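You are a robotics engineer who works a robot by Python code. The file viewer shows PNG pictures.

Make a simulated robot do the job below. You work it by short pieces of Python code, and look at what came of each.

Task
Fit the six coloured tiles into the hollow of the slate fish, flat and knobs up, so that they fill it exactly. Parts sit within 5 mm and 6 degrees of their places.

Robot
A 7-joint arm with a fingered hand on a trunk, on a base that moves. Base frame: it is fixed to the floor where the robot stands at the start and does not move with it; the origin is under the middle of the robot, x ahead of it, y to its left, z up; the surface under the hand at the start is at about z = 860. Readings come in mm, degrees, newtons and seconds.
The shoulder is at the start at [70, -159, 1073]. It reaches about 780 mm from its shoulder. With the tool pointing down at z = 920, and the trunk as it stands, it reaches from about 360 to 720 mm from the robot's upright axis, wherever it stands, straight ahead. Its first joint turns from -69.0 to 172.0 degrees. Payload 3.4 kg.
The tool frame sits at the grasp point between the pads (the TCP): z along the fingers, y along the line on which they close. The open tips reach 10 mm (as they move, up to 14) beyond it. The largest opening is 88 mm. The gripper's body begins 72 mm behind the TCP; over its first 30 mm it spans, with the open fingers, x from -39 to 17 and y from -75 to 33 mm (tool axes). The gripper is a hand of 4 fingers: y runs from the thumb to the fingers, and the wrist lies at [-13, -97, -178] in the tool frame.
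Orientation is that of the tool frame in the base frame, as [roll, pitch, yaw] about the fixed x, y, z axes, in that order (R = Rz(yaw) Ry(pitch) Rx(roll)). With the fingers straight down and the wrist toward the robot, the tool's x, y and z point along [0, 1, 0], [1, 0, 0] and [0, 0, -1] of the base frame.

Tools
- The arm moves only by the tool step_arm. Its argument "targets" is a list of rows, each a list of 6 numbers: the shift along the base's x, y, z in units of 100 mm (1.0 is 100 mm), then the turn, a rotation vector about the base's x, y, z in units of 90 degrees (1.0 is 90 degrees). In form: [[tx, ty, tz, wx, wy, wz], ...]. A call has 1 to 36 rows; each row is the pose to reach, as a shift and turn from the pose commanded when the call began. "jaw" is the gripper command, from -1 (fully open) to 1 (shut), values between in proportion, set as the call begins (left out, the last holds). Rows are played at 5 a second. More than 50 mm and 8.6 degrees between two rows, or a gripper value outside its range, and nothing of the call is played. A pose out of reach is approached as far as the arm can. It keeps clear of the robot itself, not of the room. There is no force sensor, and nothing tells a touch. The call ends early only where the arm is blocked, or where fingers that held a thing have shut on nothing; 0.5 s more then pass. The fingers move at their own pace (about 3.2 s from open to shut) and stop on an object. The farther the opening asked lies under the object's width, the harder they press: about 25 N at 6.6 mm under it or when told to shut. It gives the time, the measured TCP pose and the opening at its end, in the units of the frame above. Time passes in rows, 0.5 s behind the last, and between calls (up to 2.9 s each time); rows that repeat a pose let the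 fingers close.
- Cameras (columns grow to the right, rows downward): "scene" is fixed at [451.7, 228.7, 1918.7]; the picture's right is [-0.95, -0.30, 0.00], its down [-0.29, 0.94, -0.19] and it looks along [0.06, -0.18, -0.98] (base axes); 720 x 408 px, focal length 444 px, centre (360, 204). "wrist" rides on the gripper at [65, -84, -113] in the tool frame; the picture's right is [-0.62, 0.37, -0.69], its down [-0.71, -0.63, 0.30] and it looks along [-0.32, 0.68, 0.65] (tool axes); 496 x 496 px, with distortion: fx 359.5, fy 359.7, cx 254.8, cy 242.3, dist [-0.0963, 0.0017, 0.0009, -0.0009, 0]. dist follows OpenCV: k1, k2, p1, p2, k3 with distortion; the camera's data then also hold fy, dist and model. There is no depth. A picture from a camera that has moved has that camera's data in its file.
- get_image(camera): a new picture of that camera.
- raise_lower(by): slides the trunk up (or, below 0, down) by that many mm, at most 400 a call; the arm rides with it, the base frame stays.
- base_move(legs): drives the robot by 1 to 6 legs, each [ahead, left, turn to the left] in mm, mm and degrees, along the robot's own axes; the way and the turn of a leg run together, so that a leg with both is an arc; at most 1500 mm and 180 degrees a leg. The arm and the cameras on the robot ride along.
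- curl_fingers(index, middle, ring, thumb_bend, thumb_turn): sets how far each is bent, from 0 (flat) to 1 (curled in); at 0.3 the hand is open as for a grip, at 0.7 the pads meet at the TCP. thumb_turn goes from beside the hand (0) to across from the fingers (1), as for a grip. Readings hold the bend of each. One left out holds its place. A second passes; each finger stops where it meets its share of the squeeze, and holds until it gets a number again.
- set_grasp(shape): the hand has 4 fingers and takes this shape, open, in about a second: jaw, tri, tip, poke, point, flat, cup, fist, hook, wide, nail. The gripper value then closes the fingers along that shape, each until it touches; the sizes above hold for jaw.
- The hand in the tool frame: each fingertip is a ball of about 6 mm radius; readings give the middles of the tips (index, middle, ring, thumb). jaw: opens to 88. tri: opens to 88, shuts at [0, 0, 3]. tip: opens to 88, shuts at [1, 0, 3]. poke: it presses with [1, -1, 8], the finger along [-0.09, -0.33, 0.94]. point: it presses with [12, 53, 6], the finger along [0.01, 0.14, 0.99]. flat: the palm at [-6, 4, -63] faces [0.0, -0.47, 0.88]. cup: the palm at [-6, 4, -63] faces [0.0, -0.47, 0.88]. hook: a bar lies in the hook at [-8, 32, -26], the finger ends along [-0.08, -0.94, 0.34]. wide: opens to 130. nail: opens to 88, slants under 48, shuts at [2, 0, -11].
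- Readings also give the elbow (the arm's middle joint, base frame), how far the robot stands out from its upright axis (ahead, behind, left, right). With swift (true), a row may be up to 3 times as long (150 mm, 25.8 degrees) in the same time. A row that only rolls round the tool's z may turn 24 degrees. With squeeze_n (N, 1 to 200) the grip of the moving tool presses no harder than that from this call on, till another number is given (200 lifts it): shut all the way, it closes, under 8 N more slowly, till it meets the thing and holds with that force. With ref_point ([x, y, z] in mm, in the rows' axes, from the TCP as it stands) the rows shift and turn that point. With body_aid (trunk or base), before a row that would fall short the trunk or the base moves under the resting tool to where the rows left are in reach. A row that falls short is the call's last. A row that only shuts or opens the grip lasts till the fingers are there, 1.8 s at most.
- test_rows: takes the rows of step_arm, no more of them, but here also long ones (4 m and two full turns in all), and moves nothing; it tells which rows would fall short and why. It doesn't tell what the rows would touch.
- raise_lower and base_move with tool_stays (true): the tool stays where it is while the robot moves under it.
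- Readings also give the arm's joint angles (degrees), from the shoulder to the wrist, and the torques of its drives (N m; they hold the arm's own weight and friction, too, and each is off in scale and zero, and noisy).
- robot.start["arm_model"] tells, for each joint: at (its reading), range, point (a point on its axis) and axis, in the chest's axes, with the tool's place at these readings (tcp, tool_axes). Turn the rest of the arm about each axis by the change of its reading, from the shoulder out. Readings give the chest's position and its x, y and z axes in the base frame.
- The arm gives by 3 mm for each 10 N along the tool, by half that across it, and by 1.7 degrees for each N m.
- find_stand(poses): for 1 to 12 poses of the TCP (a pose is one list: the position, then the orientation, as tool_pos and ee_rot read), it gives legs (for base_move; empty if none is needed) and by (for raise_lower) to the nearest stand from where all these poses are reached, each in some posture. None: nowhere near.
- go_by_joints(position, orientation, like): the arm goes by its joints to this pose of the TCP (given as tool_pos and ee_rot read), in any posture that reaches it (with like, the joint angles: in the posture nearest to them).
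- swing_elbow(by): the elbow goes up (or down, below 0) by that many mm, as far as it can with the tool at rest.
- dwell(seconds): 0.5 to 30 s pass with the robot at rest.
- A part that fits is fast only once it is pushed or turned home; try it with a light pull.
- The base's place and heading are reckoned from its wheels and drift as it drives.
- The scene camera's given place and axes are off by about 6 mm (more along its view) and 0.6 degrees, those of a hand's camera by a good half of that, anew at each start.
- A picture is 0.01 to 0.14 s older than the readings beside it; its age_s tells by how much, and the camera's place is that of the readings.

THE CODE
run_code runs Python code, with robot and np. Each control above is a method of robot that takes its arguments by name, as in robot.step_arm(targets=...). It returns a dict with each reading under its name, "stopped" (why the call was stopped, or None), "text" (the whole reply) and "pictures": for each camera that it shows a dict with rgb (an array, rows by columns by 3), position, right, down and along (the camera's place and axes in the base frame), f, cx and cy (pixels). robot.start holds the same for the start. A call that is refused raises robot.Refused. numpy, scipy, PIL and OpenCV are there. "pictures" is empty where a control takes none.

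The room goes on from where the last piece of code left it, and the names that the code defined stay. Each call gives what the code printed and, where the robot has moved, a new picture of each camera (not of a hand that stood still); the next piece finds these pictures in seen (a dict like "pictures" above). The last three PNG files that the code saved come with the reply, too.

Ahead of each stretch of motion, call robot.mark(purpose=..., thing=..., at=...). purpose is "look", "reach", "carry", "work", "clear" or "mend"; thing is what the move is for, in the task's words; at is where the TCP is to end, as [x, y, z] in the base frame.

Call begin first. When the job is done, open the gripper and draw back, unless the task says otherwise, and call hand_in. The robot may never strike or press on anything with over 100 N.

Request:
begin()

```text
The code runs in /workdir/runs/start0.
time_s: 0.0
tool_pos: [413.3, 197.2, 1190.3]
ee_rot: [180.0, -0.1, 90.0]
gripper_width: 87.6
shape: jaw
bend: [0.3, 0.3, 0.3, 0.3, 0.97]
fingertips: [[5.0, 48.7, 2.3], [-8.9, 50.2, 3.5], [-22.7, 49.7, 0.2], [-0.2, -50.9, 1.3]]
joint angles: [141.0, -9.2, 89.2, 63.7, 103.7, 93.3, -106.7]
joint torques: [7.37, 5.45, 2.97, -3.55, -0.51, -0.05, 0.14]
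elbow: [241.6, -83.8, 1285.7]
trunk travel left (down, up): [-696.0, 144.0]
robot x, y, heading: [0.9, 3.0, -0.2]
stands out: [477.0, 225.0, 282.0, 226.0]
chest position: [1.2, 0.0, 1073.5]
chest axes: [[1.0, 0.0, -0.0004], [0.0, 1.0, 0.0001], [0.0004, -0.0001, 1.0]]
at 0 s; pictures: scene, wrist
```

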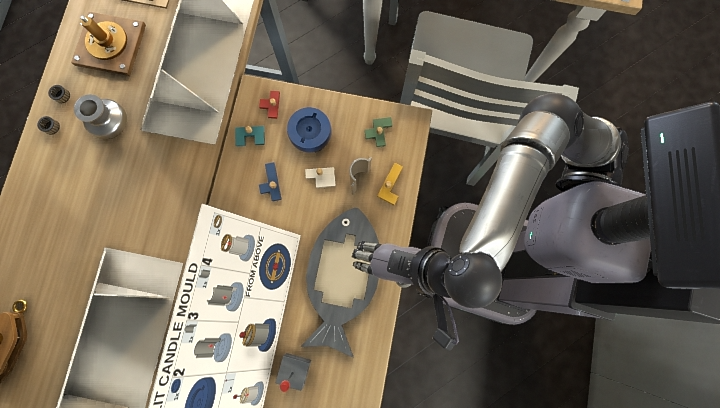

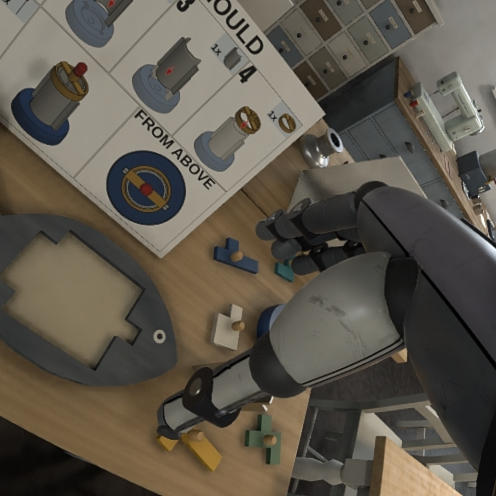

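```python
import cv2, json
from PIL import Image
st=robot.start
print(st.keys())
for k,v in st['pictures'].items():
    print(k,{a:b for a,b in v.items() if a!='rgb'})
print(st['arm_model'])
sc=st['pictures']['scene']; wr=st['pictures']['wrist']
Image.fromarray(sc['rgb'][70:230,220:430]).resize((1260,960),Image.BICUBIC).save('a.png')
Image.fromarray(sc['rgb'][190:400,260:430]).resize((850,1050),Image.BICUBIC).save('b.png')
Image.fromarray(wr['rgb']).resize((1240,1240),Image.BICUBIC).save('c.png')
```

```text
dict_keys(['stopped', 'text', 'time_s', 'tool_pos', 'ee_rot', 'gripper_width', 'shape', 'bend', 'fingertips', 'joint angles', 'joint torques', 'elbow', 'trunk travel left (down, up)', 'robot x, y, heading', 'stands out', 'chest position', 'chest axes', 'pictures', 'arm_model'])
scene {'position': array([ 451.7,  228.7, 1918.7]), 'right': array([-0.9547, -0.2975,  0.    ]), 'down': array([-0.2921,  0.9375, -0.1891]), 'along': array([ 0.0563, -0.1805, -0.982 ]), 'f': 444.0, 'cx': 360.0, 'cy': 204.0, 'age_s': 0.032}
wrist {'position': array([ 327.8,  262.4, 1303.3]), 'right': array([ 0.3686, -0.6216,  0.6912]), 'down': array([-0.6294, -0.7141, -0.3066]), 'along': array([ 0.6842, -0.322 , -0.6544]), 'f': 359.5, 'cx': 254.8, 'cy': 242.3, 'fy': 359.7, 'dist': array([-0.0963,  0.0017,  0.0009, -0.0009,  0.    ]), 'model': 'radial', 'age_s': 0.018}
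{'at': [140.96, -9.25, 89.2, 63.71, 103.71, 93.35, -106.73], 'range': [[-66.0, 170.0], [-23.0, 147.0], [-147.0, 147.0], [2.0, 144.0], [-164.0, 164.0], [-115.0, 115.0], [-172.0, 172.0]], 'point': [[69.6, -92.0, 0.3], [69.6, -158.7, 0.3], [121.7, -145.2, 64.7], [240.8, -85.5, 211.0], [276.0, -4.5, 252.9], [314.7, 185.6, 296.5], [347.8, 185.6, 252.6]], 'axis': [[0.0, -1.0, 0.0001], [0.7769, -0.0001, -0.6296], [0.6214, 0.1608, 0.7668], [-0.7783, 0.0139, 0.6278], [0.1943, 0.956, 0.2197], [-0.7646, 0.288, -0.5767], [0.6022, 0.0, -0.7984]], 'slides': [False, False, False, False, False, False, False], 'tcp': [411.6, 198.2, 118.8], 'tool_axes': [[0.0001, 1.0, 0.0001], [1.0, -0.0001, 0.0004], [0.0004, 0.0001, -1.0]]}
at 0 s; pictures: a.png, b.png, c.png
```

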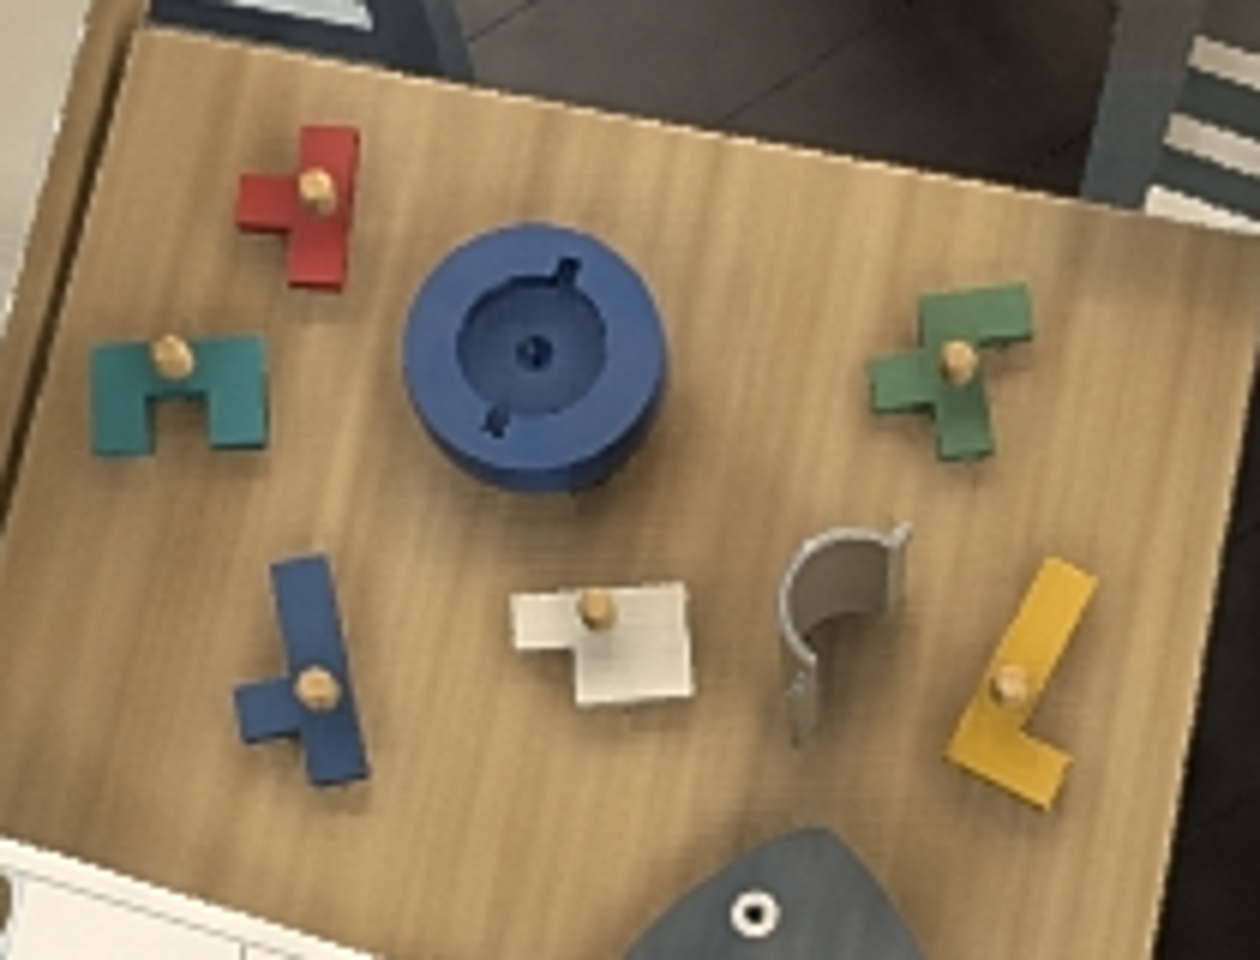

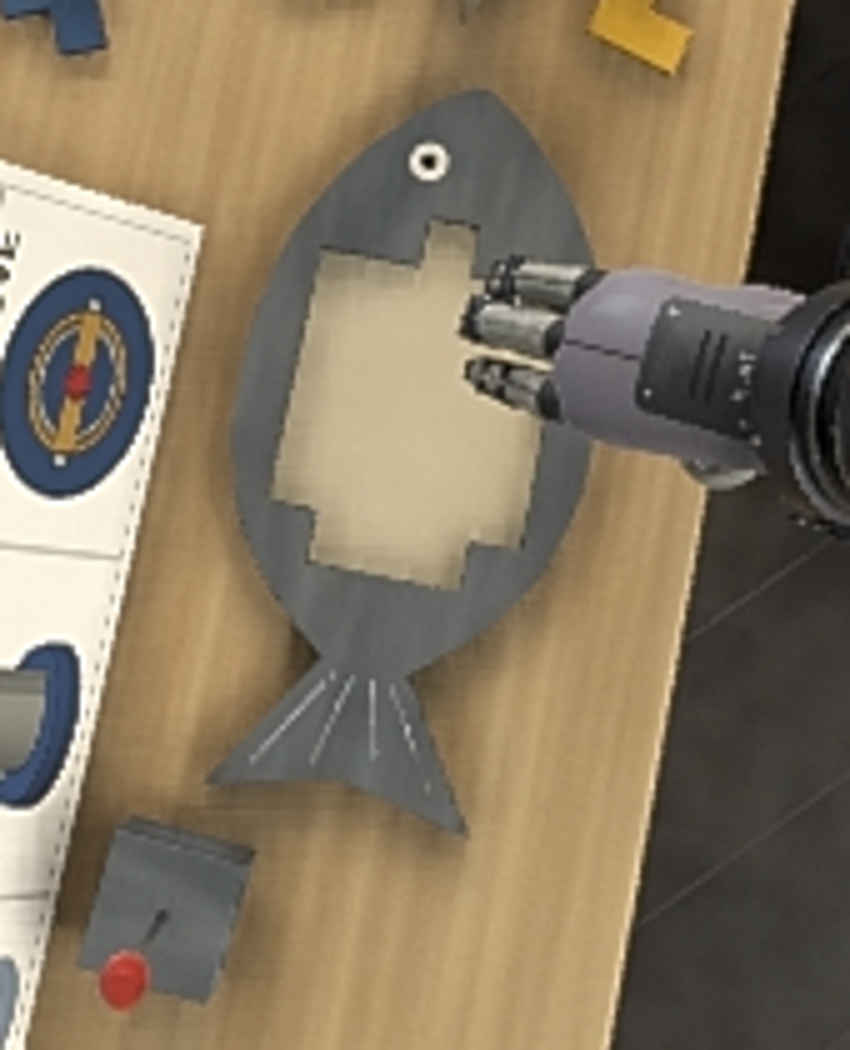

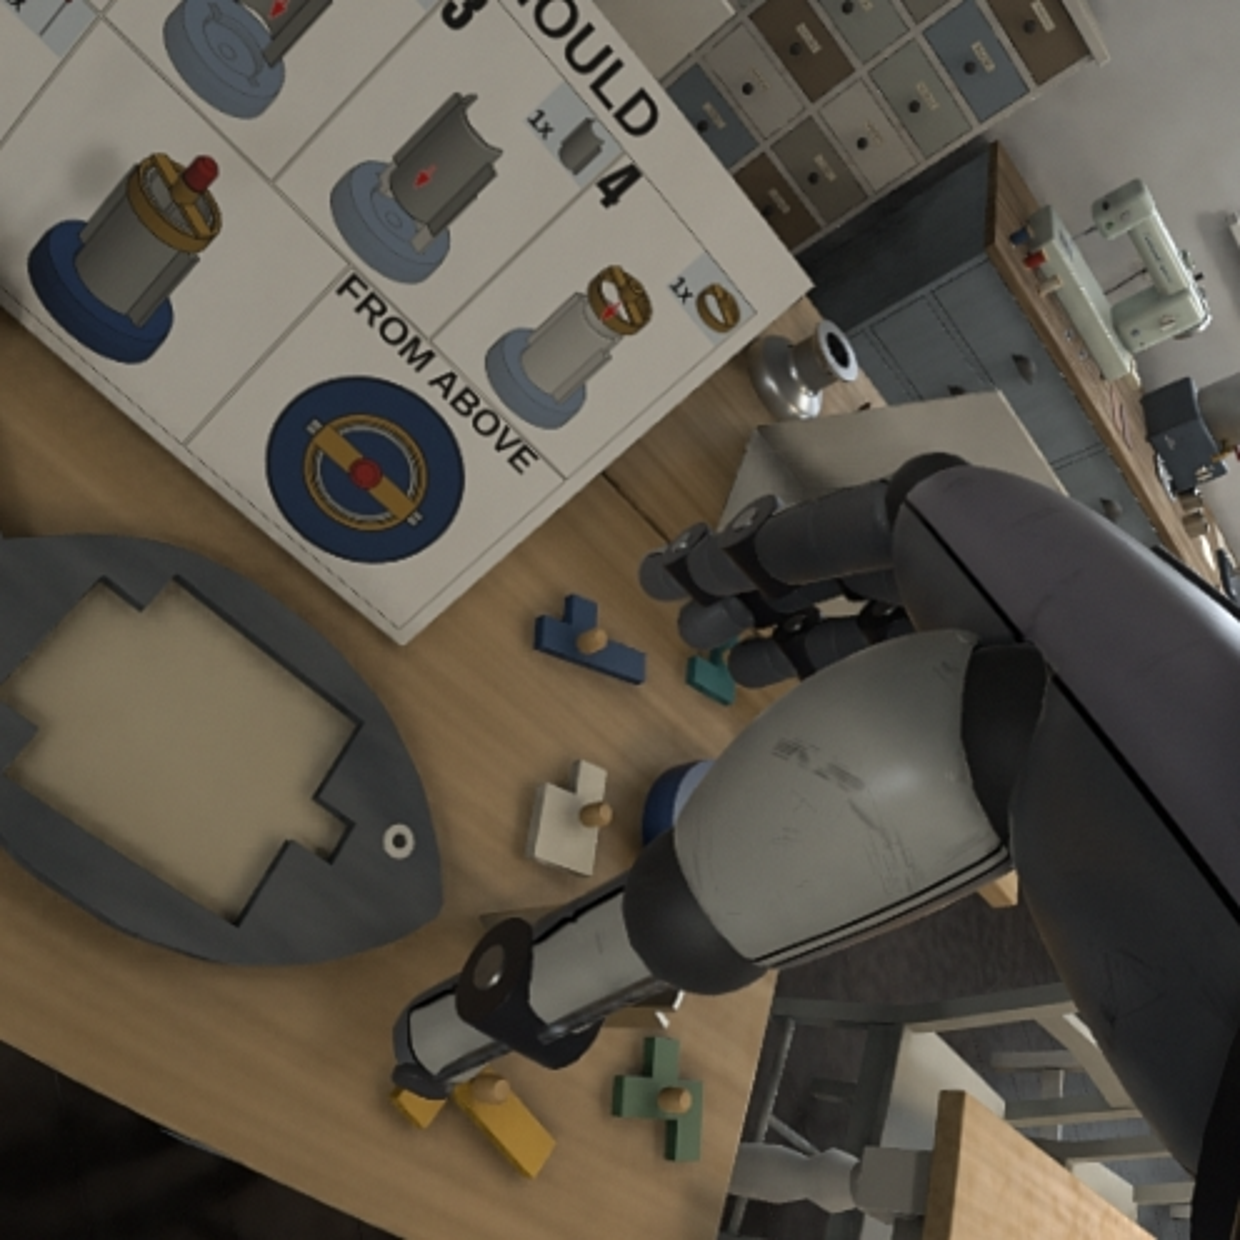

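```python
from scipy.spatial.transform import Rotation as Rot
from scipy.optimize import least_squares, minimize
from scipy import ndimage as ndi
def grab(cam,n=6):
    ims=[];p=None
    for i in range(n):
        r=robot.get_image(camera=cam); p=r['pictures'][cam]; ims.append(p['rgb'].astype(np.float32))
    q=dict(p); q['rgb']=np.mean(ims,0); return q
def camR(c):
    M=np.array([c['right'],c['down'],c['along']],float)
    u,s,vt=np.linalg.svd(M); return u@vt
def proj(c,P):
    P=np.asarray(P,float); X=(P-c['position'])@camR(c).T
    x=X[...,0]/X[...,2]; y=X[...,1]/X[...,2]
    if 'dist' in c:
        k1,k2,p1,p2,k3=c['dist']; r2=x*x+y*y; g=1+k1*r2+k2*r2*r2+k3*r2**3
        x,y=x*g+2*p1*x*y+p2*(r2+2*x*x), y*g+p1*(r2+2*y*y)+2*p2*x*y
    return np.stack([c['f']*x+c['cx'],c.get('fy',c['f'])*y+c['cy']],-1)
def ray(c,uv):
    uv=np.asarray(uv,float).reshape(-1,2)
    K=np.array([[c['f'],0,c['cx']],[0,c.get('fy',c['f']),c['cy']],[0,0,1.]])
    n=cv2.undistortPointsIter(uv.reshape(-1,1,2),K,np.array(c.get('dist',np.zeros(5)),float),None,None,(3,50,1e-9)).reshape(-1,2) if hasattr(cv2,'undistortPointsIter') else cv2.undistortPoints(uv.reshape(-1,1,2),K,np.array(c.get('dist',np.zeros(5)),float)).reshape(-1,2)
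    d=np.c_[n,np.ones(len(n))]@camR(c); return d/np.linalg.norm(d,axis=1,keepdims=True)
def unproj(c,uv,z):
    d=ray(c,uv); t=(z-c['position'][2])/d[:,2]; return c['position']+d*t[:,None]
def tri(obs):
    A=np.zeros((3,3));b=np.zeros(3)
    for c,uv in obs:
        d=ray(c,uv)[0]; M=np.eye(3)-np.outer(d,d); A+=M; b+=M@c['position']
    P=np.linalg.solve(A,b)
    return P,[np.round(proj(c,P)-uv,1) for c,uv in obs]
def rect(c,z,x0,x1,y0,y1,s=3):
    # up = +x, left=+y
    xs=np.arange(x1,x0,-1/s); ys=np.arange(y1,y0,-1/s)
    X,Y=np.meshgrid(xs,ys,indexing='ij'); uv=proj(c,np.stack([X,Y,np.full_like(X,z)],-1)).astype(np.float32)
    im=cv2.remap(c['rgb'].astype(np.float32),uv[...,0],uv[...,1],cv2.INTER_CUBIC)
    im=np.clip(im,0,255).astype(np.uint8)
    for x in range(int(np.ceil(x0/50)*50),int(x1),50):
        r=int((x1-x)*s); cv2.line(im,(0,r),(12,r),(255,0,0),1); cv2.putText(im,str(x),(14,r+4),0,0.45,(255,0,0),1)
    for y in range(int(np.ceil(y0/50)*50),int(y1),50):
        q=int((y1-y)*s); cv2.line(im,(q,0),(q,12),(255,0,0),1); cv2.putText(im,str(y),(q-12,26),0,0.45,(255,0,0),1)
    return im
def save(n,im): Image.fromarray(np.clip(im,0,255).astype(np.uint8)).save(n)
S0=grab('scene',5); W0=grab('wrist',5)
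save('a.png',rect(S0,868,330,830,-260,420,2))
save('b.png',rect(W0,868,330,830,-260,420,2))
print(robot.get_image(camera='scene')['text'])
```

```text
taken
at 0 s; pictures: a.png, b.png
```

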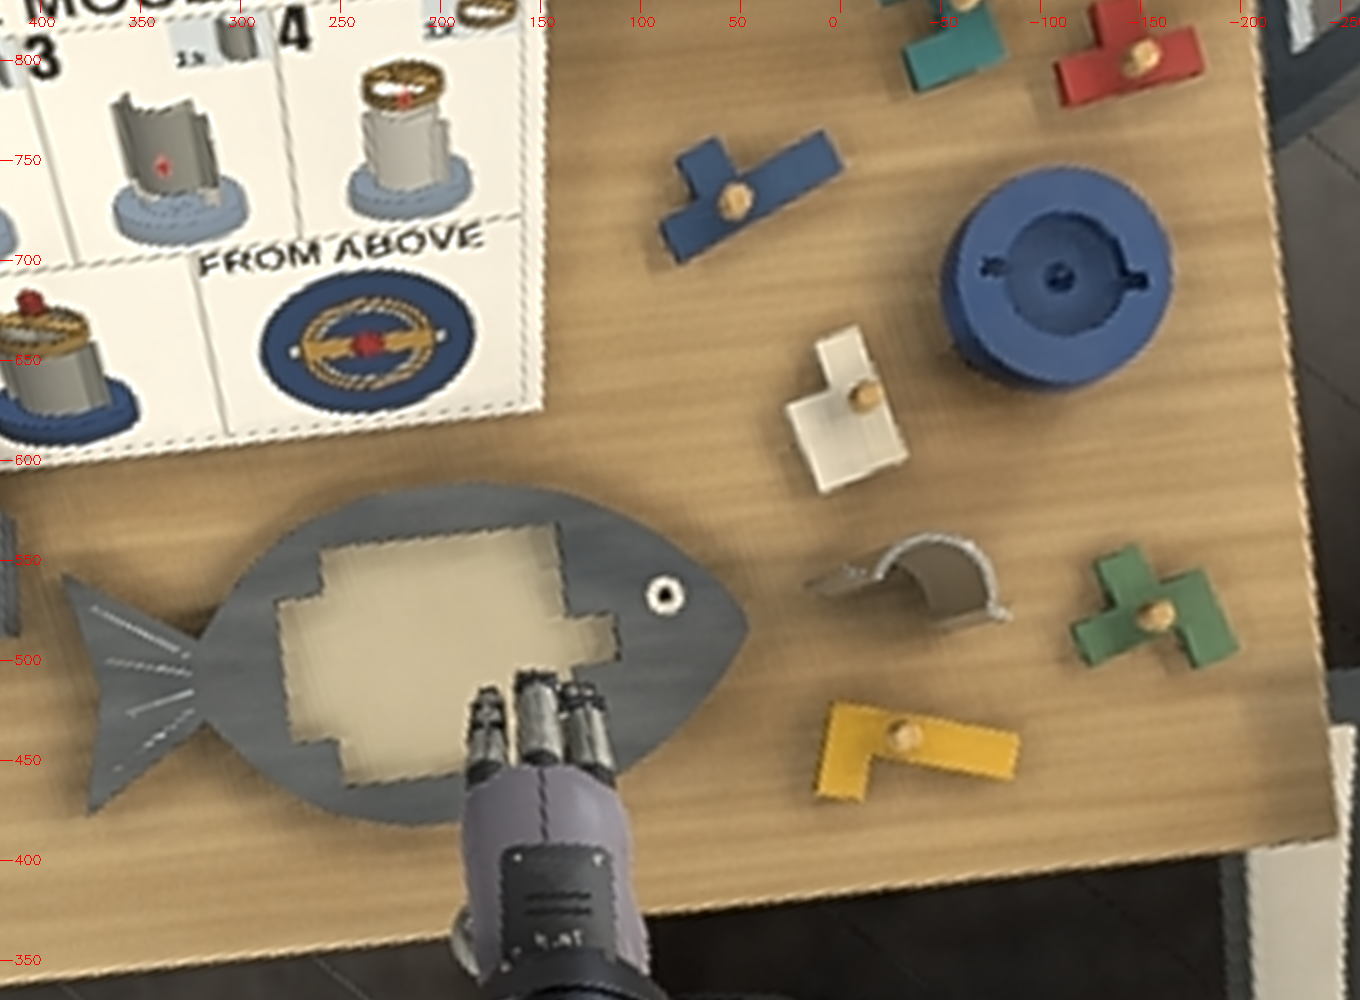

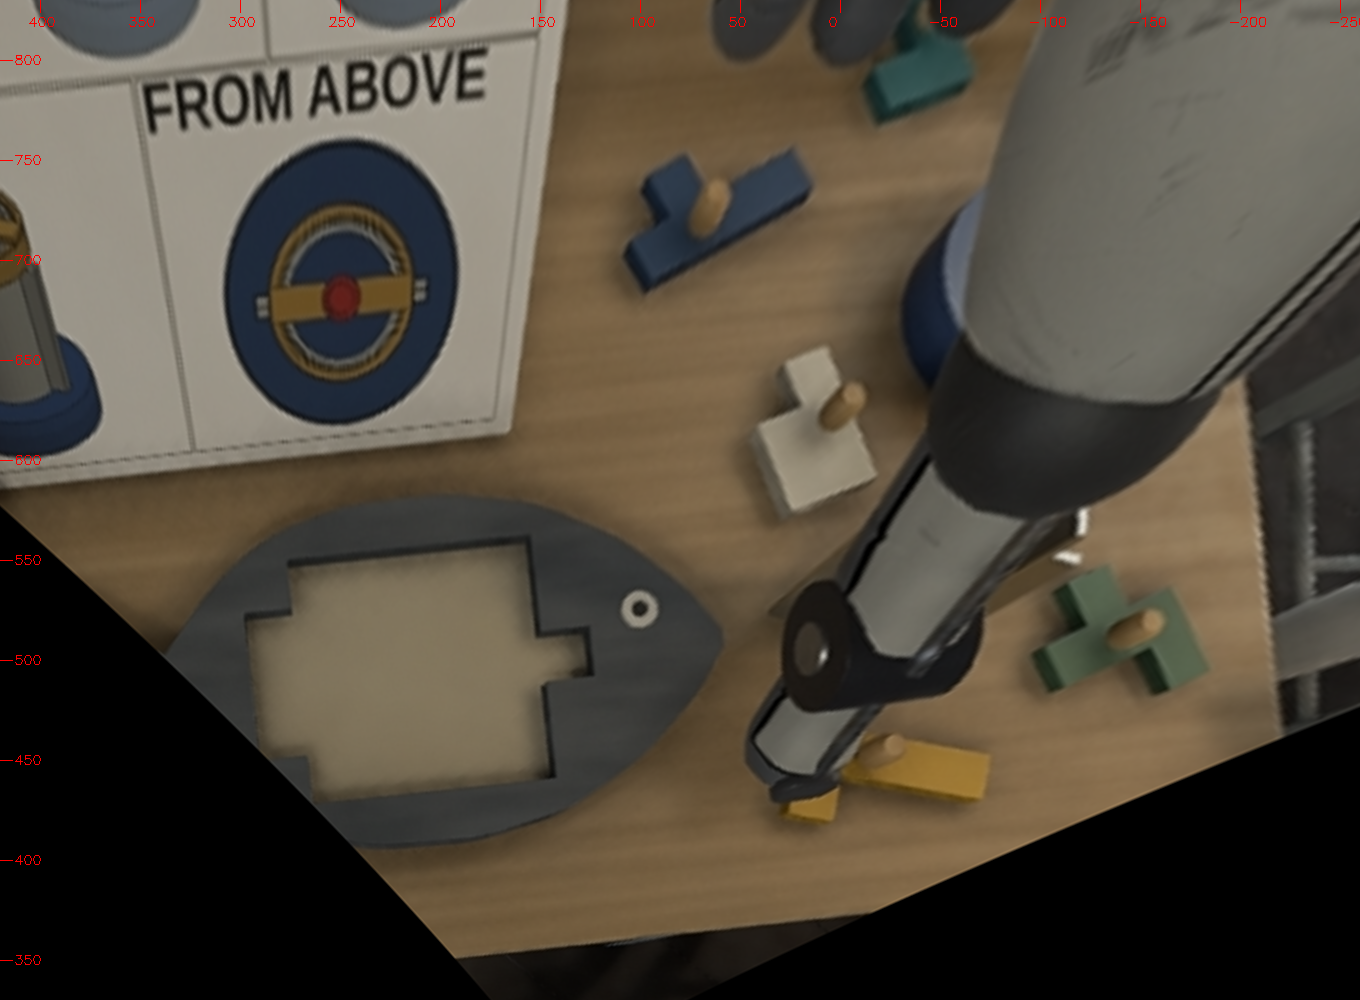

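```python
def cells_from(a):
    rows=a.split(); K=[(c,-r) for r,row in enumerate(rows) for c,ch in enumerate(row) if ch=='K'][0]
    return [(c-K[0],-r-K[1]) for r,row in enumerate(rows) for c,ch in enumerate(row) if ch!='.']
SH={'blue':cells_from('.X.. XKXX'),'white':cells_from('.X XK XX'),'green':cells_from('.XX XK. .X.'),
    'yellow':cells_from('XKXX X...'),'red':cells_from('.X. XKX'),'teal':cells_from('XKX X.X'),
    'fish':cells_from('.XXXXX. XXXXXX. XXXKXXX XXXXXX. .XXXXX.')}
def rotc(cs,k):
    for i in range(k%4): cs=[(-b,a) for a,b in cs]
    return cs
names=['blue','white','green','yellow','red','teal']
sols=[]
def solve(free,left,cur):
    if not left: sols.append(dict(cur)); return
    t=min(free)
    for n in left:
        for k in range(4):
            cs=rotc(SH[n],k); m=min(cs); o=(t[0]-m[0],t[1]-m[1])
            pl={(a+o[0],b+o[1]) for a,b in cs}
            if pl<=free: solve(free-pl,[x for x in left if x!=n],cur+[(n,(o,k))])
solve(set(SH['fish']),names,[])
def show(s):
    g={}
    for n,(o,k) in s.items():
        for a,b in rotc(SH[n],k): g[(a+o[0],b+o[1])]=n[0].upper() if (a,b)==(0,0) else n[0]
    for b in range(2,-3,-1): print(' '.join(g.get((a,b),'.') for a in range(-3,4)))
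for s in sols: print(s); show(s)
def outline(cs,pitch=24.,inset=0.):
    E={}
    S=set(cs)
    for a,b in cs:
        if (a,b-1) not in S: E[(a-.5,b-.5)]=(a+.5,b-.5)
        if (a+1,b) not in S: E[(a+.5,b-.5)]=(a+.5,b+.5)
        if (a,b+1) not in S: E[(a+.5,b+.5)]=(a-.5,b+.5)
        if (a-1,b) not in S: E[(a-.5,b+.5)]=(a-.5,b-.5)
    p=min(E); L=[p]
    while E[L[-1]]!=p: L.append(E[L[-1]])
    L=np.array(L); out=[]
    for i in range(len(L)):
        d0=L[i]-L[i-1]; d1=L[(i+1)%len(L)]-L[i]
        if abs(d0@d1)<.5:
            out.append(L[i]*pitch+inset*(np.array([-d0[1],d0[0]])+np.array([-d1[1],d1[0]])))
    return np.array(out)
def R2(t): t=np.radians(t); return np.array([[np.cos(t),-np.sin(t)],[np.sin(t),np.cos(t)]])
def place(pts,pose,z): 
    q=pts@R2(pose[2]).T+np.array(pose[:2]); return np.c_[q,np.full(len(q),z)]
P0={'blue':[724,56,-61],'white':[628,-7,-68],'green':[521,-150,-156],'yellow':[462,-27,-101],'red':[796,-144,-77],'teal':[830,-42,-158],'fish':[502,196,-83]}
def draw(c,polys,box,s,col=(255,0,255)):
    u0,v0,u1,v1=box
    im=cv2.resize(np.clip(c['rgb'][v0:v1,u0:u1],0,255).astype(np.uint8),None,fx=s,fy=s,interpolation=cv2.INTER_CUBIC)
    for P in polys:
        uv=(proj(c,P)-[u0,v0]+.5)*s-.5
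        cv2.polylines(im,[np.round(uv*16).astype(np.int32)],True,col,1,cv2.LINE_AA,4)
    return im
save('a.png',draw(S0,[place(outline(SH[n]),P0[n],868) for n in P0],(220,70,430,330),5))
```

```text
{'teal': ((-3, 0), 1), 'yellow': ((0, -2), 2), 'white': ((-1, 0), 1), 'red': ((-1, 2), 2), 'green': ((1, 1), 0), 'blue': ((2, 0), 3)}
. r R r g g .
t t r g G b .
T w W w g B b
t t w w y b .
. y y Y y b .
at 0 s; pictures: a.png
```

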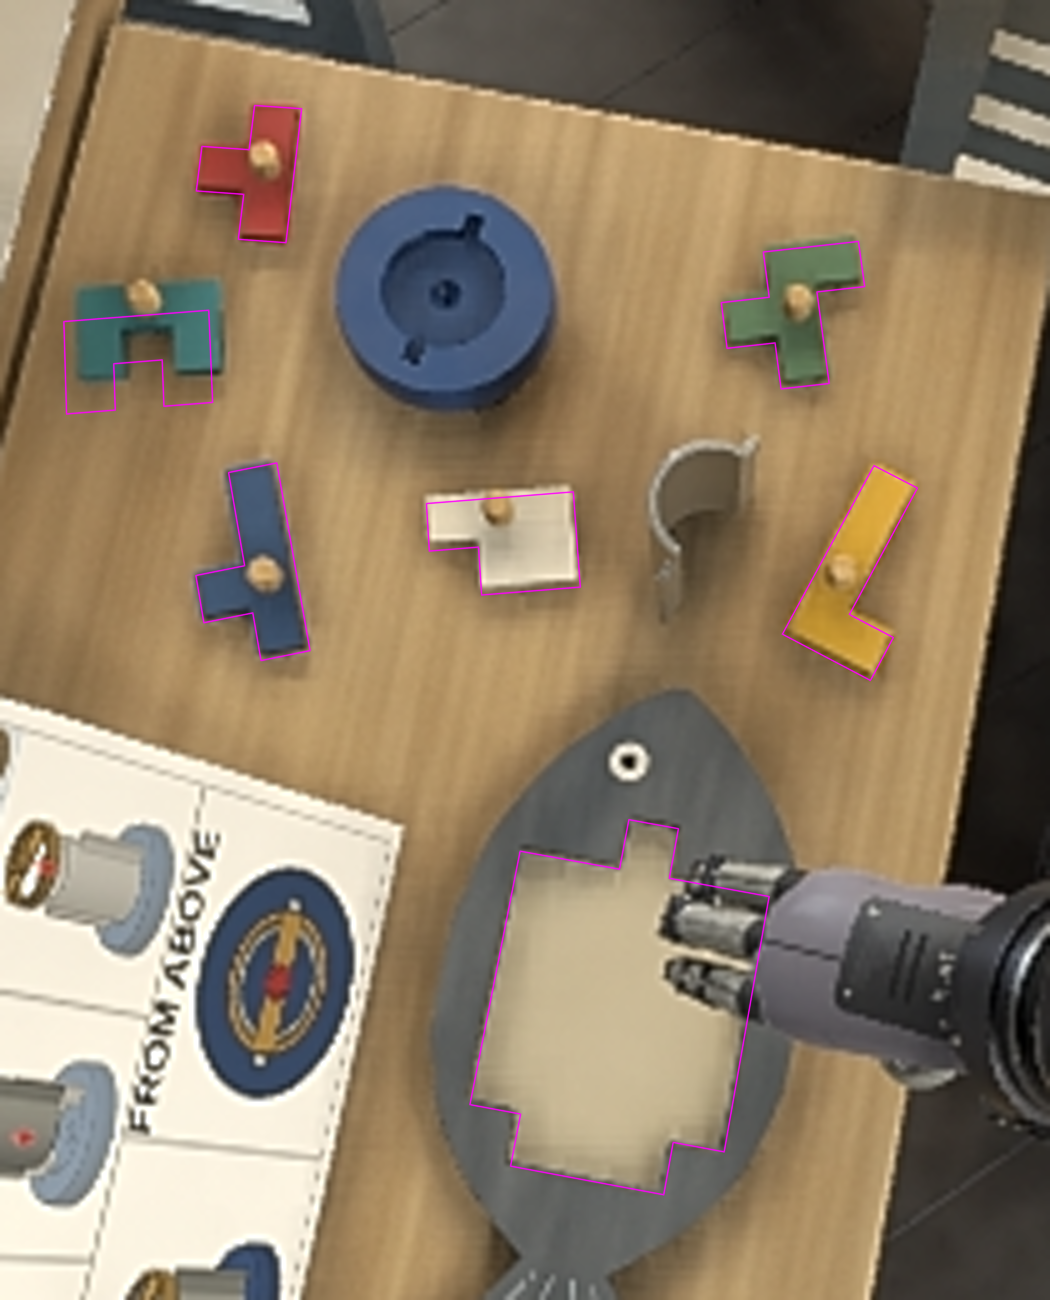

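```python
P0['teal']=[828,-60,-160]
def edge_meas(c,A,B,rng=2.5,step=2.,margin=2.,thr=4.,mask=None):
    a,b=proj(c,A),proj(c,B); L=np.linalg.norm(b-a)
    if L<2*margin+1 or L>2000: return []
    n=max(2,int((L-2*margin)/step)+1); ts=np.linspace(margin/L,1-margin/L,n); out=[]
    H,Wd=c['rgb'].shape[:2]
    if 'coef' not in c: c['coef']=[ndi.spline_filter(c['rgb'][...,k].astype(float)) for k in range(3)]
    ss=np.arange(-rng-1,rng+1.01,.125)
    for t in ts:
        P=A+(B-A)*t; p=proj(c,P); d=proj(c,P+(B-A)*1e-3)-p; d/=np.linalg.norm(d); nn=np.array([-d[1],d[0]])
        if not(5<p[0]<Wd-6 and 5<p[1]<H-6): continue
        if mask is not None and mask[int(round(p[1])),int(round(p[0]))]: continue
        pts=p+ss[:,None,None]*nn+np.array([-.7,0,.7])[None,:,None]*d
        pr=np.stack([ndi.map_coordinates(c['coef'][k],[pts[...,1],pts[...,0]],prefilter=False).mean(1) for k in range(3)],-1)
        g=np.linalg.norm(pr[8:]-pr[:-8],axis=1); s2=ss[4:-4]
        i=int(np.argmax(g))
        if i<2 or i>len(g)-3 or g[i]<thr: continue
        den=g[i-1]-2*g[i]+g[i+1]; off=s2[i]+(.125*.5*(g[i-1]-g[i+1])/den if den<0 else 0)
        out.append((t,p+off*nn,nn,g[i]))
    return out
def fit_flat(c,n,pose,z,it=4,free=True,pitch=24.,inset=0.,mask=None):
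    x=np.array(list(pose)+[pitch,inset],float)
    for k in range(it):
        P=place(outline(SH[n],x[3],x[4]),x[:3],z); M=[]
        for i in range(len(P)): M+=[(i,)+m for m in edge_meas(c,P[i],P[(i+1)%len(P)],rng=2.5 if k<2 else 1.5,step=1.,mask=mask)]
        I=np.array([m[0] for m in M]);T=np.array([m[1] for m in M]);U=np.array([m[2] for m in M]);N=np.array([m[3] for m in M])
        def f(y):
            P=place(outline(SH[n],y[3],y[4]),y[:3],z); Q=P[I]*(1-T[:,None])+P[(I+1)%len(P)]*T[:,None]
            return np.r_[((proj(c,Q)-U)*N).sum(1),(0 if free else 100)*(y[3:]-[pitch,inset])]
        r=least_squares(f,x,loss='soft_l1',f_scale=.3); x=r.x
    return x,np.std(r.fun),len(M)
PS={}
for n in P0:
    x,s,m=fit_flat(S0,n,P0[n],868); PS[n]=x[:3]; print(n,np.round(x,2),round(s,2),m)
x,s,m=fit_flat(W0,'fish',[495,209,-83.5],868); print(np.round(x,2),s,m)
save('a.png',draw(W0,[place(outline(SH['fish'],x[3],x[4]),x[:3],868)],(0,200,200,400),6))
save('b.png',draw(W0,[],(140,220,340,490),5))
```

```text
blue [ 7.2557e+02  5.5430e+01 -6.0240e+01  2.4000e+01 -8.0000e-02] 0.26 85
white [ 6.2979e+02 -1.0290e+01 -6.8390e+01  2.3830e+01  3.5000e-01] 0.18 74
green [ 522.16 -152.84 -154.39   24.53    1.17] 0.49 75
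yellow [ 4.6217e+02 -2.9590e+01 -1.0010e+02  2.3820e+01  4.6000e-01] 0.29 91
red [ 796.88 -145.56  -75.71   22.59   -1.33] 0.3 62
teal [ 8.3019e+02 -5.9510e+01 -1.5850e+02  2.4560e+01  2.2000e-01] 0.49 87
fish [502.93 195.35 -83.92  23.88   0.53] 0.36 194
[493.7  210.36 -83.98  24.23   1.3 ] 0.2932851844785141 405
at 0 s; pictures: a.png, b.png
```

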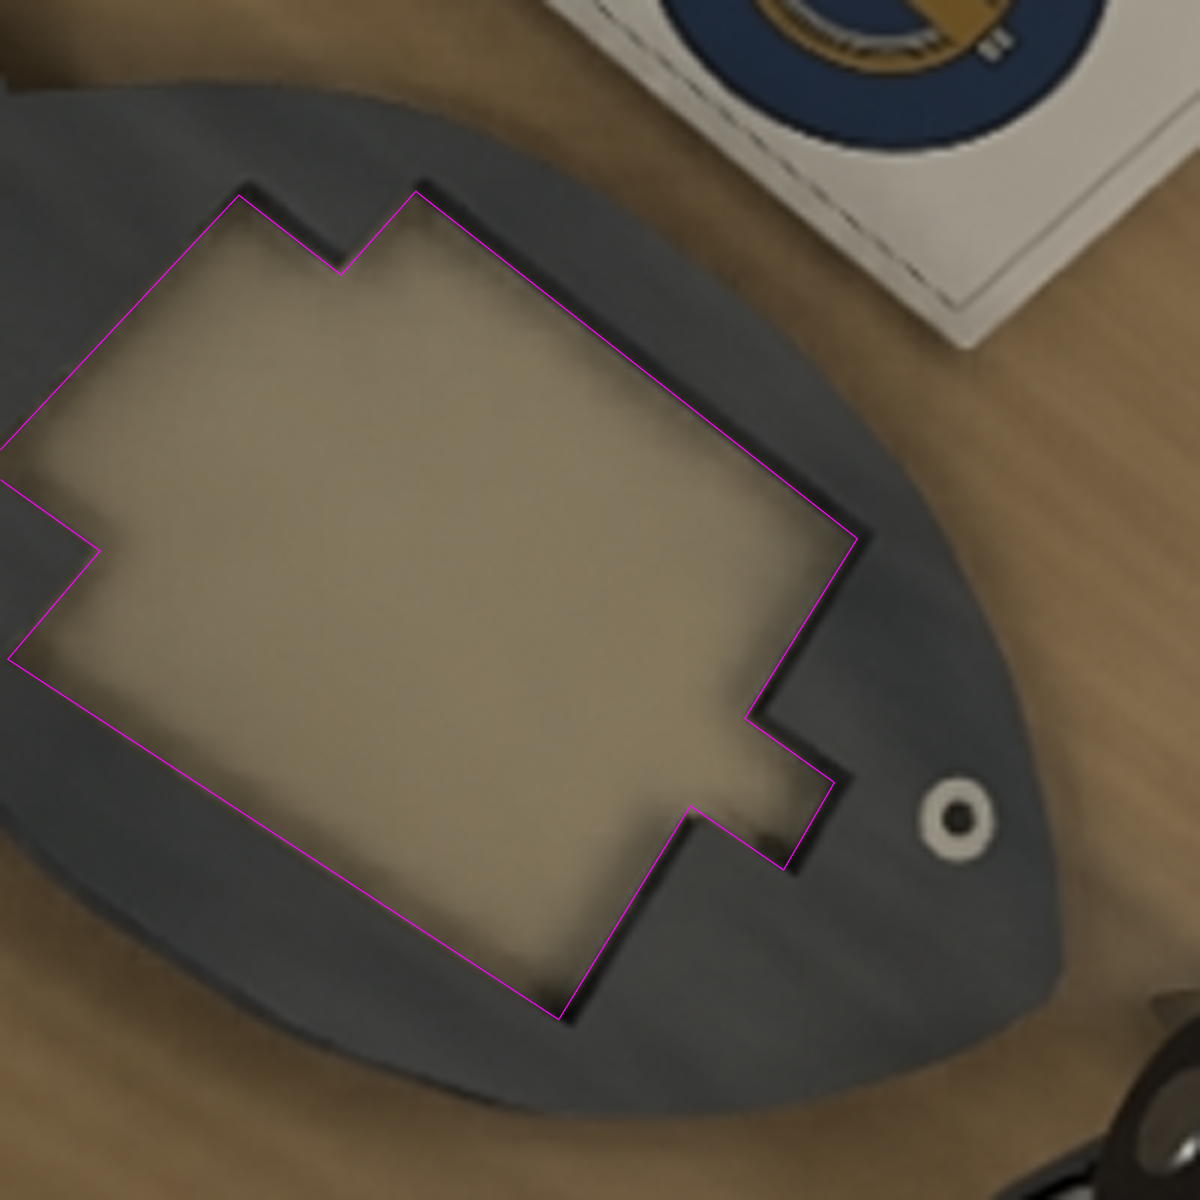

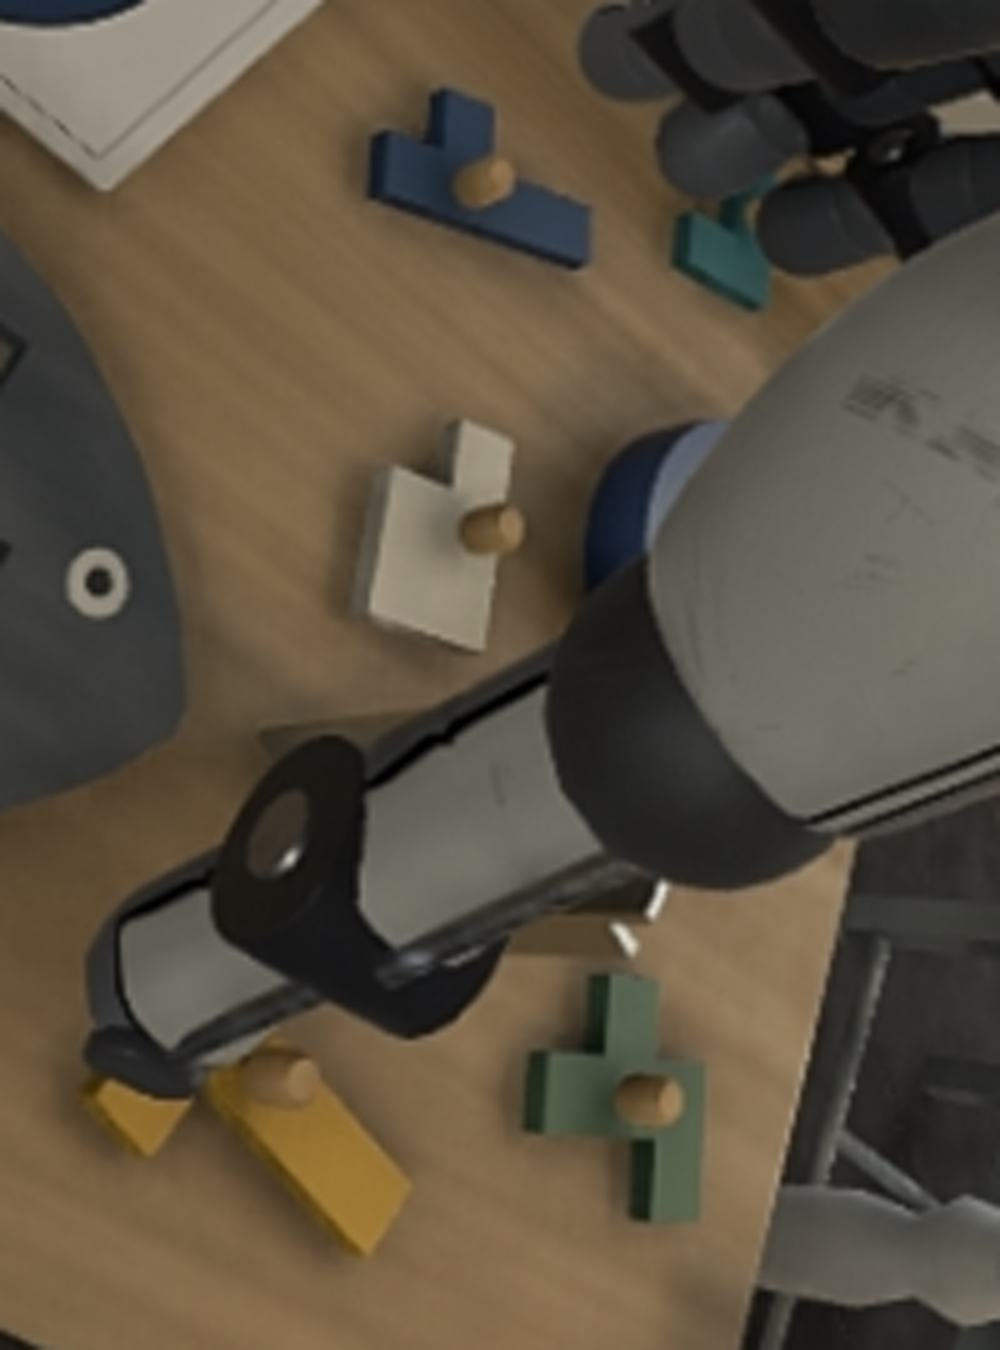

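```python
np.set_printoptions(suppress=True,precision=2,linewidth=160)
def wz(u,v): return np.array([(u+.5)/5-.5+140,(v+.5)/5-.5+220])
def sz(u,v): return np.array([(u+.5)/6-.5+220,(v+.5)/6-.5+70])
pairs=[(wz(98,583),sz(755,913)),(wz(461,420),sz(513,647)),(wz(483,651),sz(685,582)),(wz(369,612),sz(694,693)),(wz(411,1186),sz(1052,557)),(wz(368,1255),sz(1098,580)),(wz(699,1222),sz(1026,284)),(wz(592,208),sz(271,565)),(wz(588,260),sz(326,553)),(wz(387,132),sz(311,783))]
PW=np.array([unproj(W0,a,869)[0] for a,b in pairs]); US=np.array([b for a,b in pairs])
def adj(c,x):
    q=dict(c); R=Rot.from_rotvec(np.radians(x[3:6])).as_matrix(); M=camR(c)
    q['position']=c['position']+x[:3]; q['right'],q['down'],q['along']=(R@M.T).T; return q
r=least_squares(lambda x:np.r_[(proj(adj(S0,x),PW)-US).ravel()/.4,x[:3]/6,x[3:]/.5],np.zeros(6)); print(r.x,r.fun)
S1=adj(S0,r.x)
print('shell top',tri([(W0,wz(632,950)),(S1,sz(908,525))]))
print('white knob top',tri([(W0,wz(510,525)),(S1,sz(594,603))]))
print('green knob top',tri([(W0,wz(668,1100)),(S1,sz(960,354))]))
print('sign top corner',tri([(W0,np.array([812,288])/2.5),(S1,np.array([202,204.]))]))
print('sign bottom corner',tri([(W0,wz(108,190)),(S1,np.array([300.3,235]))]))
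print('shell foot',unproj(S1,[sz(797,745),sz(895,615)],860))
print('blue base',unproj(S1,[sz(533,345),sz(403,345),sz(533,470)],885))
print('pin',unproj(S1,[[284,385.5],[292.5,373]],np.array([960,890])))
print('table',unproj(S1,[[431,109],[381,407]],860))
print('chair',unproj(S1,[[412,50],[577,88],[405,100]],900), unproj(S1,[[470,183]],0))
print('base',unproj(S1,[[431,250],[445,212],[470,203],[470,318],[520,323]],250))
for n in P0:
    p=np.r_[unproj(S1,proj(S0,np.r_[PS[n][:2],868]),869)[0][:2],PS[n][2]]
    x,s,m=fit_flat(S1,n,p,869,free=False,inset=.4); P0[n]=x[:3]; print(n,np.round(x,2),round(s,2),m)
AM=st['arm_model']; Q0=np.array(AM['at']); PT=np.array(AM['point']); AX=np.array(AM['axis']); AX/=np.linalg.norm(AX,axis=1,keepdims=True); RG=np.array(AM['range'])
TA=np.array(AM['tool_axes']).T
def fk(q):
    R=np.eye(3);t=np.zeros(3);pts=[]
    for i in range(7):
        pts.append(R@PT[i]+t)
        Ri=Rot.from_rotvec(AX[i]*np.radians(q[i]-Q0[i])).as_matrix()
        t=t+R@(PT[i]-Ri@PT[i]); R=R@Ri
    return R@np.array(AM['tcp'])+t,R@TA,np.array(pts)
def Rpsi(psi): return Rot.from_euler('xyz',[180,0,90+psi],degrees=True).as_matrix()
print(fk(Q0)[:2],Rpsi(0))
```

```text
[-1.9   6.17  2.09  0.48  0.41  0.05] [-1.55 -2.31  1.85  1.43 -0.33  1.17 -0.6   0.19 -0.04 -0.25  0.31  0.18  1.59 -0.5  -0.39 -1.28 -2.15  1.07  1.34  0.49 -0.32  1.03  0.35  0.95  0.82  0.11]
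shell top (array([507.07, -45.07, 952.12]), [array([0., 0.]), array([-0.,  0.])])
white knob top (array([621.54,   3.89, 884.35]), [array([-0. , -0.1]), array([ 0.1, -0. ])])
green knob top (array([ 512.34, -140.34,  883.5 ]), [array([0. , 0.2]), array([-0.1,  0. ])])
sign top corner (array([ 764.68,  180.05, 1122.61]), [array([-0.5, -0.9]), array([ 0.4, -0.6])])
sign bottom corner (array([616.  , 164.66, 867.07]), [array([0.1, 0.1]), array([-0.1,  0.1])])
shell foot [[528.28  30.38 860.  ]
 [506.33 -33.55 860.  ]]
blue base [[679.35 -91.37 885.  ]
 [729.89 -75.48 885.  ]
 [662.47 -41.08 885.  ]]
pin [[533.77 473.33 960.  ]
 [530.55 460.47 890.  ]]
table [[ 404.6  -237.69  860.  ]
 [ 320.06  476.59  860.  ]]
chair [[ 493.79 -355.62  900.  ]
 [  78.35 -380.31  900.  ]
 [ 473.22 -223.18  900.  ]] [[ 108.43 -338.11    0.  ]]
base [[ 226.74   30.12  250.  ]
 [ 214.93 -125.15  250.  ]
 [ 132.75 -187.51  250.  ]
 [  23.24  226.44  250.  ]
 [-155.8   189.1   250.  ]]
blue [715.57  70.95 -60.11  24.     0.4 ] 0.17 84
white [620.36   5.22 -68.22  24.     0.4 ] 0.18 75
green [ 513.02 -136.91 -154.3    24.      0.4 ] 0.48 74
yellow [ 452.94  -14.6  -100.03   24.      0.4 ] 0.26 92
red [ 785.91 -128.81  -75.98   24.      0.4 ] 0.42 63
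teal [ 819.98  -43.13 -158.03   24.      0.4 ] 0.48 85
fish [493.42 210.12 -83.89  24.     0.4 ] 0.39 197
(array([411.6, 198.2, 118.8]), array([[ 0.,  1.,  0.],
       [ 1., -0.,  0.],
       [ 0.,  0., -1.]])) [[ 0.  1.  0.]
 [ 1. -0. -0.]
 [ 0.  0. -1.]]
at 0 s; pictures: none, as the robot has not moved
```

```python
SHO=PT[1]; WR=PT[5]; WT=TA.T@(WR-np.array(AM['tcp']))
def rv(a,t): return Rot.from_rotvec(np.multiply.outer(t,a)).as_matrix()
q4s=np.linspace(12,144,400); w4=(rv(AX[3],np.radians(q4s-Q0[3]))@(WR-PT[3]))+PT[3]-SHO; d4=np.linalg.norm(w4,axis=1)
print(WT,d4[[0,20,50,100,200,399]],q4s[[0,20,50,100,200,399]])
def ang(a,u,v):
    u=u-(u@a)[...,None]*a; v=v-(v@a)[...,None]*a
    return np.arctan2(np.cross(u,v)@a,(u*v).sum(-1))
def dec(R,a,b,c):
    v=R@c; ab=a@b; va=v@a; cb=c@b
    al=(va-ab*cb)/(1-ab*ab); be=(cb-ab*va)/(1-ab*ab); n=np.cross(a,b)
    g=np.sqrt(np.clip(1-al**2-be**2-2*al*be*ab,0,None))/np.linalg.norm(n); out=[]
    for s in(1,-1):
        z=al[:,None]*a+be[:,None]*b+s*g[:,None]*n
        t2=ang(b,np.broadcast_to(c,z.shape),z); t1=ang(a,z,v)
        R3=np.swapaxes(rv(a,t1)@rv(b,t2),1,2)@R; t3=ang(c,np.broadcast_to(b,z.shape),R3@b)
        out.append(np.degrees(np.stack([t1,t2,t3],1)))
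    return out
wrap=lambda a:(np.asarray(a)+180)%360-180
SW=np.radians(np.arange(-180,180,6.))
def ik_all(p,R):
    w=p+R@WT-SHO; d=np.linalg.norm(w); i0=np.argmax(d4)
    if d>d4.max() or d<d4.min(): return None
    q4=np.interp(-d,-d4[i0:],q4s[i0:]); R4=rv(AX[3],np.radians(q4-Q0[3])); w0=R4@(WR-PT[3])+PT[3]-SHO
    u0=w0/np.linalg.norm(w0);u=w/d; ax=np.cross(u0,u); Ra=rv(ax/np.linalg.norm(ax),np.arccos(np.clip(u0@u,-1,1)))
    Rs=rv(u,SW)@Ra; Rw=np.swapaxes(Rs@R4,1,2)@R@TA.T; el=Rs@(PT[3]-SHO)+SHO
    Q=[np.c_[wrap(a+Q0[:3]),np.full(len(SW),q4),wrap(b+Q0[4:])] for a in dec(Rs,*AX[:3]) for b in dec(Rw,*AX[4:])]
    return np.concatenate(Q),np.tile(el,(4,1))
def to_chest(p,R,stand):
    Rz=rv(np.array([0,0,1.]),np.radians(stand[2])); return Rz.T@(np.array(p)-[stand[0],stand[1],1073.5+stand[3]]),Rz.T@R,Rz
def best(p,psi,stand,ret=False):
    pc,Rc,Rz=to_chest(p,Rpsi(psi),stand); r=ik_all(pc,Rc)
    if r is None: return (-99,None,None) if ret else -99
    Q,el=r; elw=el@Rz.T+[stand[0],stand[1],1073.5+stand[3]]
    m=np.minimum(Q-RG[:,0],RG[:,1]-Q); m[:,3]=np.minimum(m[:,3],Q[:,3]-20); m=m.min(1)
    m=np.where((elw[:,2]>1040)&(Q[:,5]>0)&(Q[:,2]>-20),m,-99); i=np.argmax(m)
    return (m[i],Q[i],elw[i]) if ret else m[i]
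SOL=sols[0]
def target(n,F):
    o,k=SOL[n]; return np.r_[np.array(F[:2])+R2(F[2])@(np.array(o)*24.),F[2]+90*k]
psis=np.arange(-120,181,20)
for stand in [(90,0,20,50),(100,40,0,50)]:
  print(stand); print('      ',psis)
  for n in names:
    T=target(n,P0['fish']); print(n,np.round(T),'turn',wrap(T[2]-P0[n][2]).round())
    print('   g',np.array([int(best([*P0[n][:2],880],s,stand)) for s in psis]))
    print('   p',np.array([int(best([*T[:2],885],s,stand)) for s in psis]))
```

```text
[ -12.59  -96.83 -177.74] [574.88 573.76 568.49 550.27 480.14 231.44] [ 12.    18.62  28.54  45.08  78.17 144.  ]
(90, 0, 20, 50)
       [-120 -100  -80  -60  -40  -20    0   20   40   60   80  100  120  140  160  180]
blue [499. 162. 186.] turn -114.0
   g [-99 -99  16  32  39  49  56  55  29  30  41  25 -99 -99 -99 -99]
   p [18 18 18 22 26 30 25 20 19 21 26 29 43 44 34 26]
white [491. 234.   6.] turn 74.0
   g [26 32 35 40 35 29 25 25 29 33 36 47 40 30 22 18]
   p [ 5  6  9 11 17 23 29 33 31 32 25 23 40 43 33 24]
green [520. 189. -84.] turn 70.0
   g [ 29  21  13   6   0 -99 -99   0   6  13  21  28  35  33  29  30]
   p [12 12 15 19 24 30 33 28 27 29 30 29 44 41 32 23]
yellow [446. 205.  96.] turn -164.0
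   g [ 27  22  16   8   1 -99 -99 -99 -99 -99   3  11  18  24  29  32]
   p [14 12 13 14 18 22 28 22 19 19 23 27 35 48 39 31]
red [539. 239.  96.] turn 172.0
   g [-99 -99  19  38  50  56  48  41  41  24 -99 -99 -99 -99 -99 -99]
   p [-99  -1   5  11  18  24  32  40  40  42  22  29  45  37  25   3]
teal [486. 282.   6.] turn 164.0
   g [-99 -99 -99 -99  25  37  40  31  26 -99 -99 -99 -99 -99 -99 -99]
   p [-99 -99  -2   3  10  15  23  31  38  41  23  24  39  32  23  11]
(100, 40, 0, 50)
       [-120 -100  -80  -60  -40  -20    0   20   40   60   80  100  120  140  160  180]
blue [499. 162. 186.] turn -114.0
   g [-99 -99 -99  14  25  33  40  41  13  26  22 -99 -99 -99 -99 -99]
   p [ 5  5  8 10 16 21 29 25 25 28 20 32 42 35 27 19]
white [491. 234.   6.] turn 74.0
   g [16 20 25 31 38 37 34 34 39 31 39 45 34 25 15  8]
   p [-17 -11  -5  -1   4  10  18  25  31  34  12  27  28  21  12   2]
green [520. 189. -84.] turn 70.0
   g [38 30 22 14  8  5  5  9 15 22 31 39 35 30 27 26]
   p [-3  0  2  7 12 18 26 34 33 36 17 34 35 27 18  9]
yellow [446. 205.  96.] turn -164.0
   g [ 30  29  22  14   7   0 -99 -99 -99   5  12  20  27  34  33  31]
   p [ 0  0  1  3  7 12 19 25 23 24 29 27 36 31 23 16]
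red [539. 239.  96.] turn 172.0
   g [-99 -99 -99  12  31  39  31  25  17 -99 -99 -99 -99 -99 -99 -99]
   p [-99 -99 -14  -4   3  11  18  24  30  29  16  28  22  12 -99 -99]
teal [486. 282.   6.] turn 164.0
   g [-99 -99 -99 -99 -99  10  16   8 -99 -99 -99 -99 -99 -99 -99 -99]
   p [-99 -99 -27 -13  -5   1   8  15  21  25   6  20  19  10  -1 -99]
at 0 s; pictures: none, as the robot has not moved
```

```python
PSI={'teal':(-35,164),'blue':(85,-114),'yellow':(-85,196),'green':(60,70),'white':(-65,74),'red':(-50,172)}
res=[]
for dx in (50,70,90,110):
  for dy in (0,40):
    for th in (0,10,20,30):
      for dz in (0,50,100):
        s=(dx,dy,th,dz); ms=[]
        for n,(a,d) in PSI.items():
            ms+=[best([*P0[n][:2],878],a,s),best([*target(n,P0['fish'])[:2],885],a+d,s)]
        res.append((min(ms),s,np.round(ms)))
res.sort(key=lambda r:-r[0])
for r in res[:12]: print(round(r[0]),r[1],r[2])
print([ (round(r[0]),r[1]) for r in res if r[1][3]==0][:6])
poses=[]
for n,(a,d) in PSI.items():
    poses+=[[*map(float,P0[n][:2]),880,180,0,float(wrap(90+a))],[*map(float,target(n,P0['fish'])[:2]),885,180,0,float(wrap(90+a+d))]]
print(robot.find_stand(poses=poses)['text'])
```

```text
19 (110, 40, 10, 100) [25. 31. 36. 24. 19. 32. 20. 47. 36. 29. 40. 38.]
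18 (70, 0, 30, 100) [27. 50. 38. 35. 18. 34. 19. 49. 47. 35. 42. 52.]
18 (50, 0, 30, 50) [19. 49. 32. 34. 18. 34. 20. 45. 44. 35. 37. 47.]
17 (90, 40, 10, 0) [19. 31. 32. 28. 17. 30. 19. 42. 36. 31. 37. 38.]
17 (90, 0, 20, 100) [24. 36. 36. 28. 21. 34. 17. 50. 40. 33. 41. 43.]
17 (110, 0, 10, 100) [18. 21. 32. 20. 25. 33. 17. 39. 34. 24. 38. 29.]
17 (50, 40, 30, 100) [17. 51. 29. 30. 17. 33. 28. 48. 48. 29. 33. 51.]
16 (50, 0, 30, 0) [22. 45. 34. 33. 16. 31. 18. 43. 37. 33. 39. 45.]
16 (70, 0, 20, 0) [19. 36. 32. 31. 20. 31. 16. 41. 39. 36. 38. 43.]
16 (90, 40, 10, 50) [16. 30. 29. 27. 19. 33. 21. 45. 37. 30. 35. 37.]
16 (90, 40, 20, 100) [29. 44. 39. 31. 16. 32. 21. 51. 44. 31. 43. 51.]
16 (70, 40, 20, 50) [22. 44. 33. 31. 16. 33. 22. 46. 44. 31. 37. 49.]
[(17, (90, 40, 10, 0)), (16, (50, 0, 30, 0)), (16, (70, 0, 20, 0)), (14, (70, 40, 20, 0)), (14, (110, 40, 10, 0)), (13, (70, 0, 30, 0))]
legs: [[150.0, 0.0, 0.0], [0.0, 0.0, 15.0]]
by: 0.0
at 0 s; pictures: scene, wrist
```

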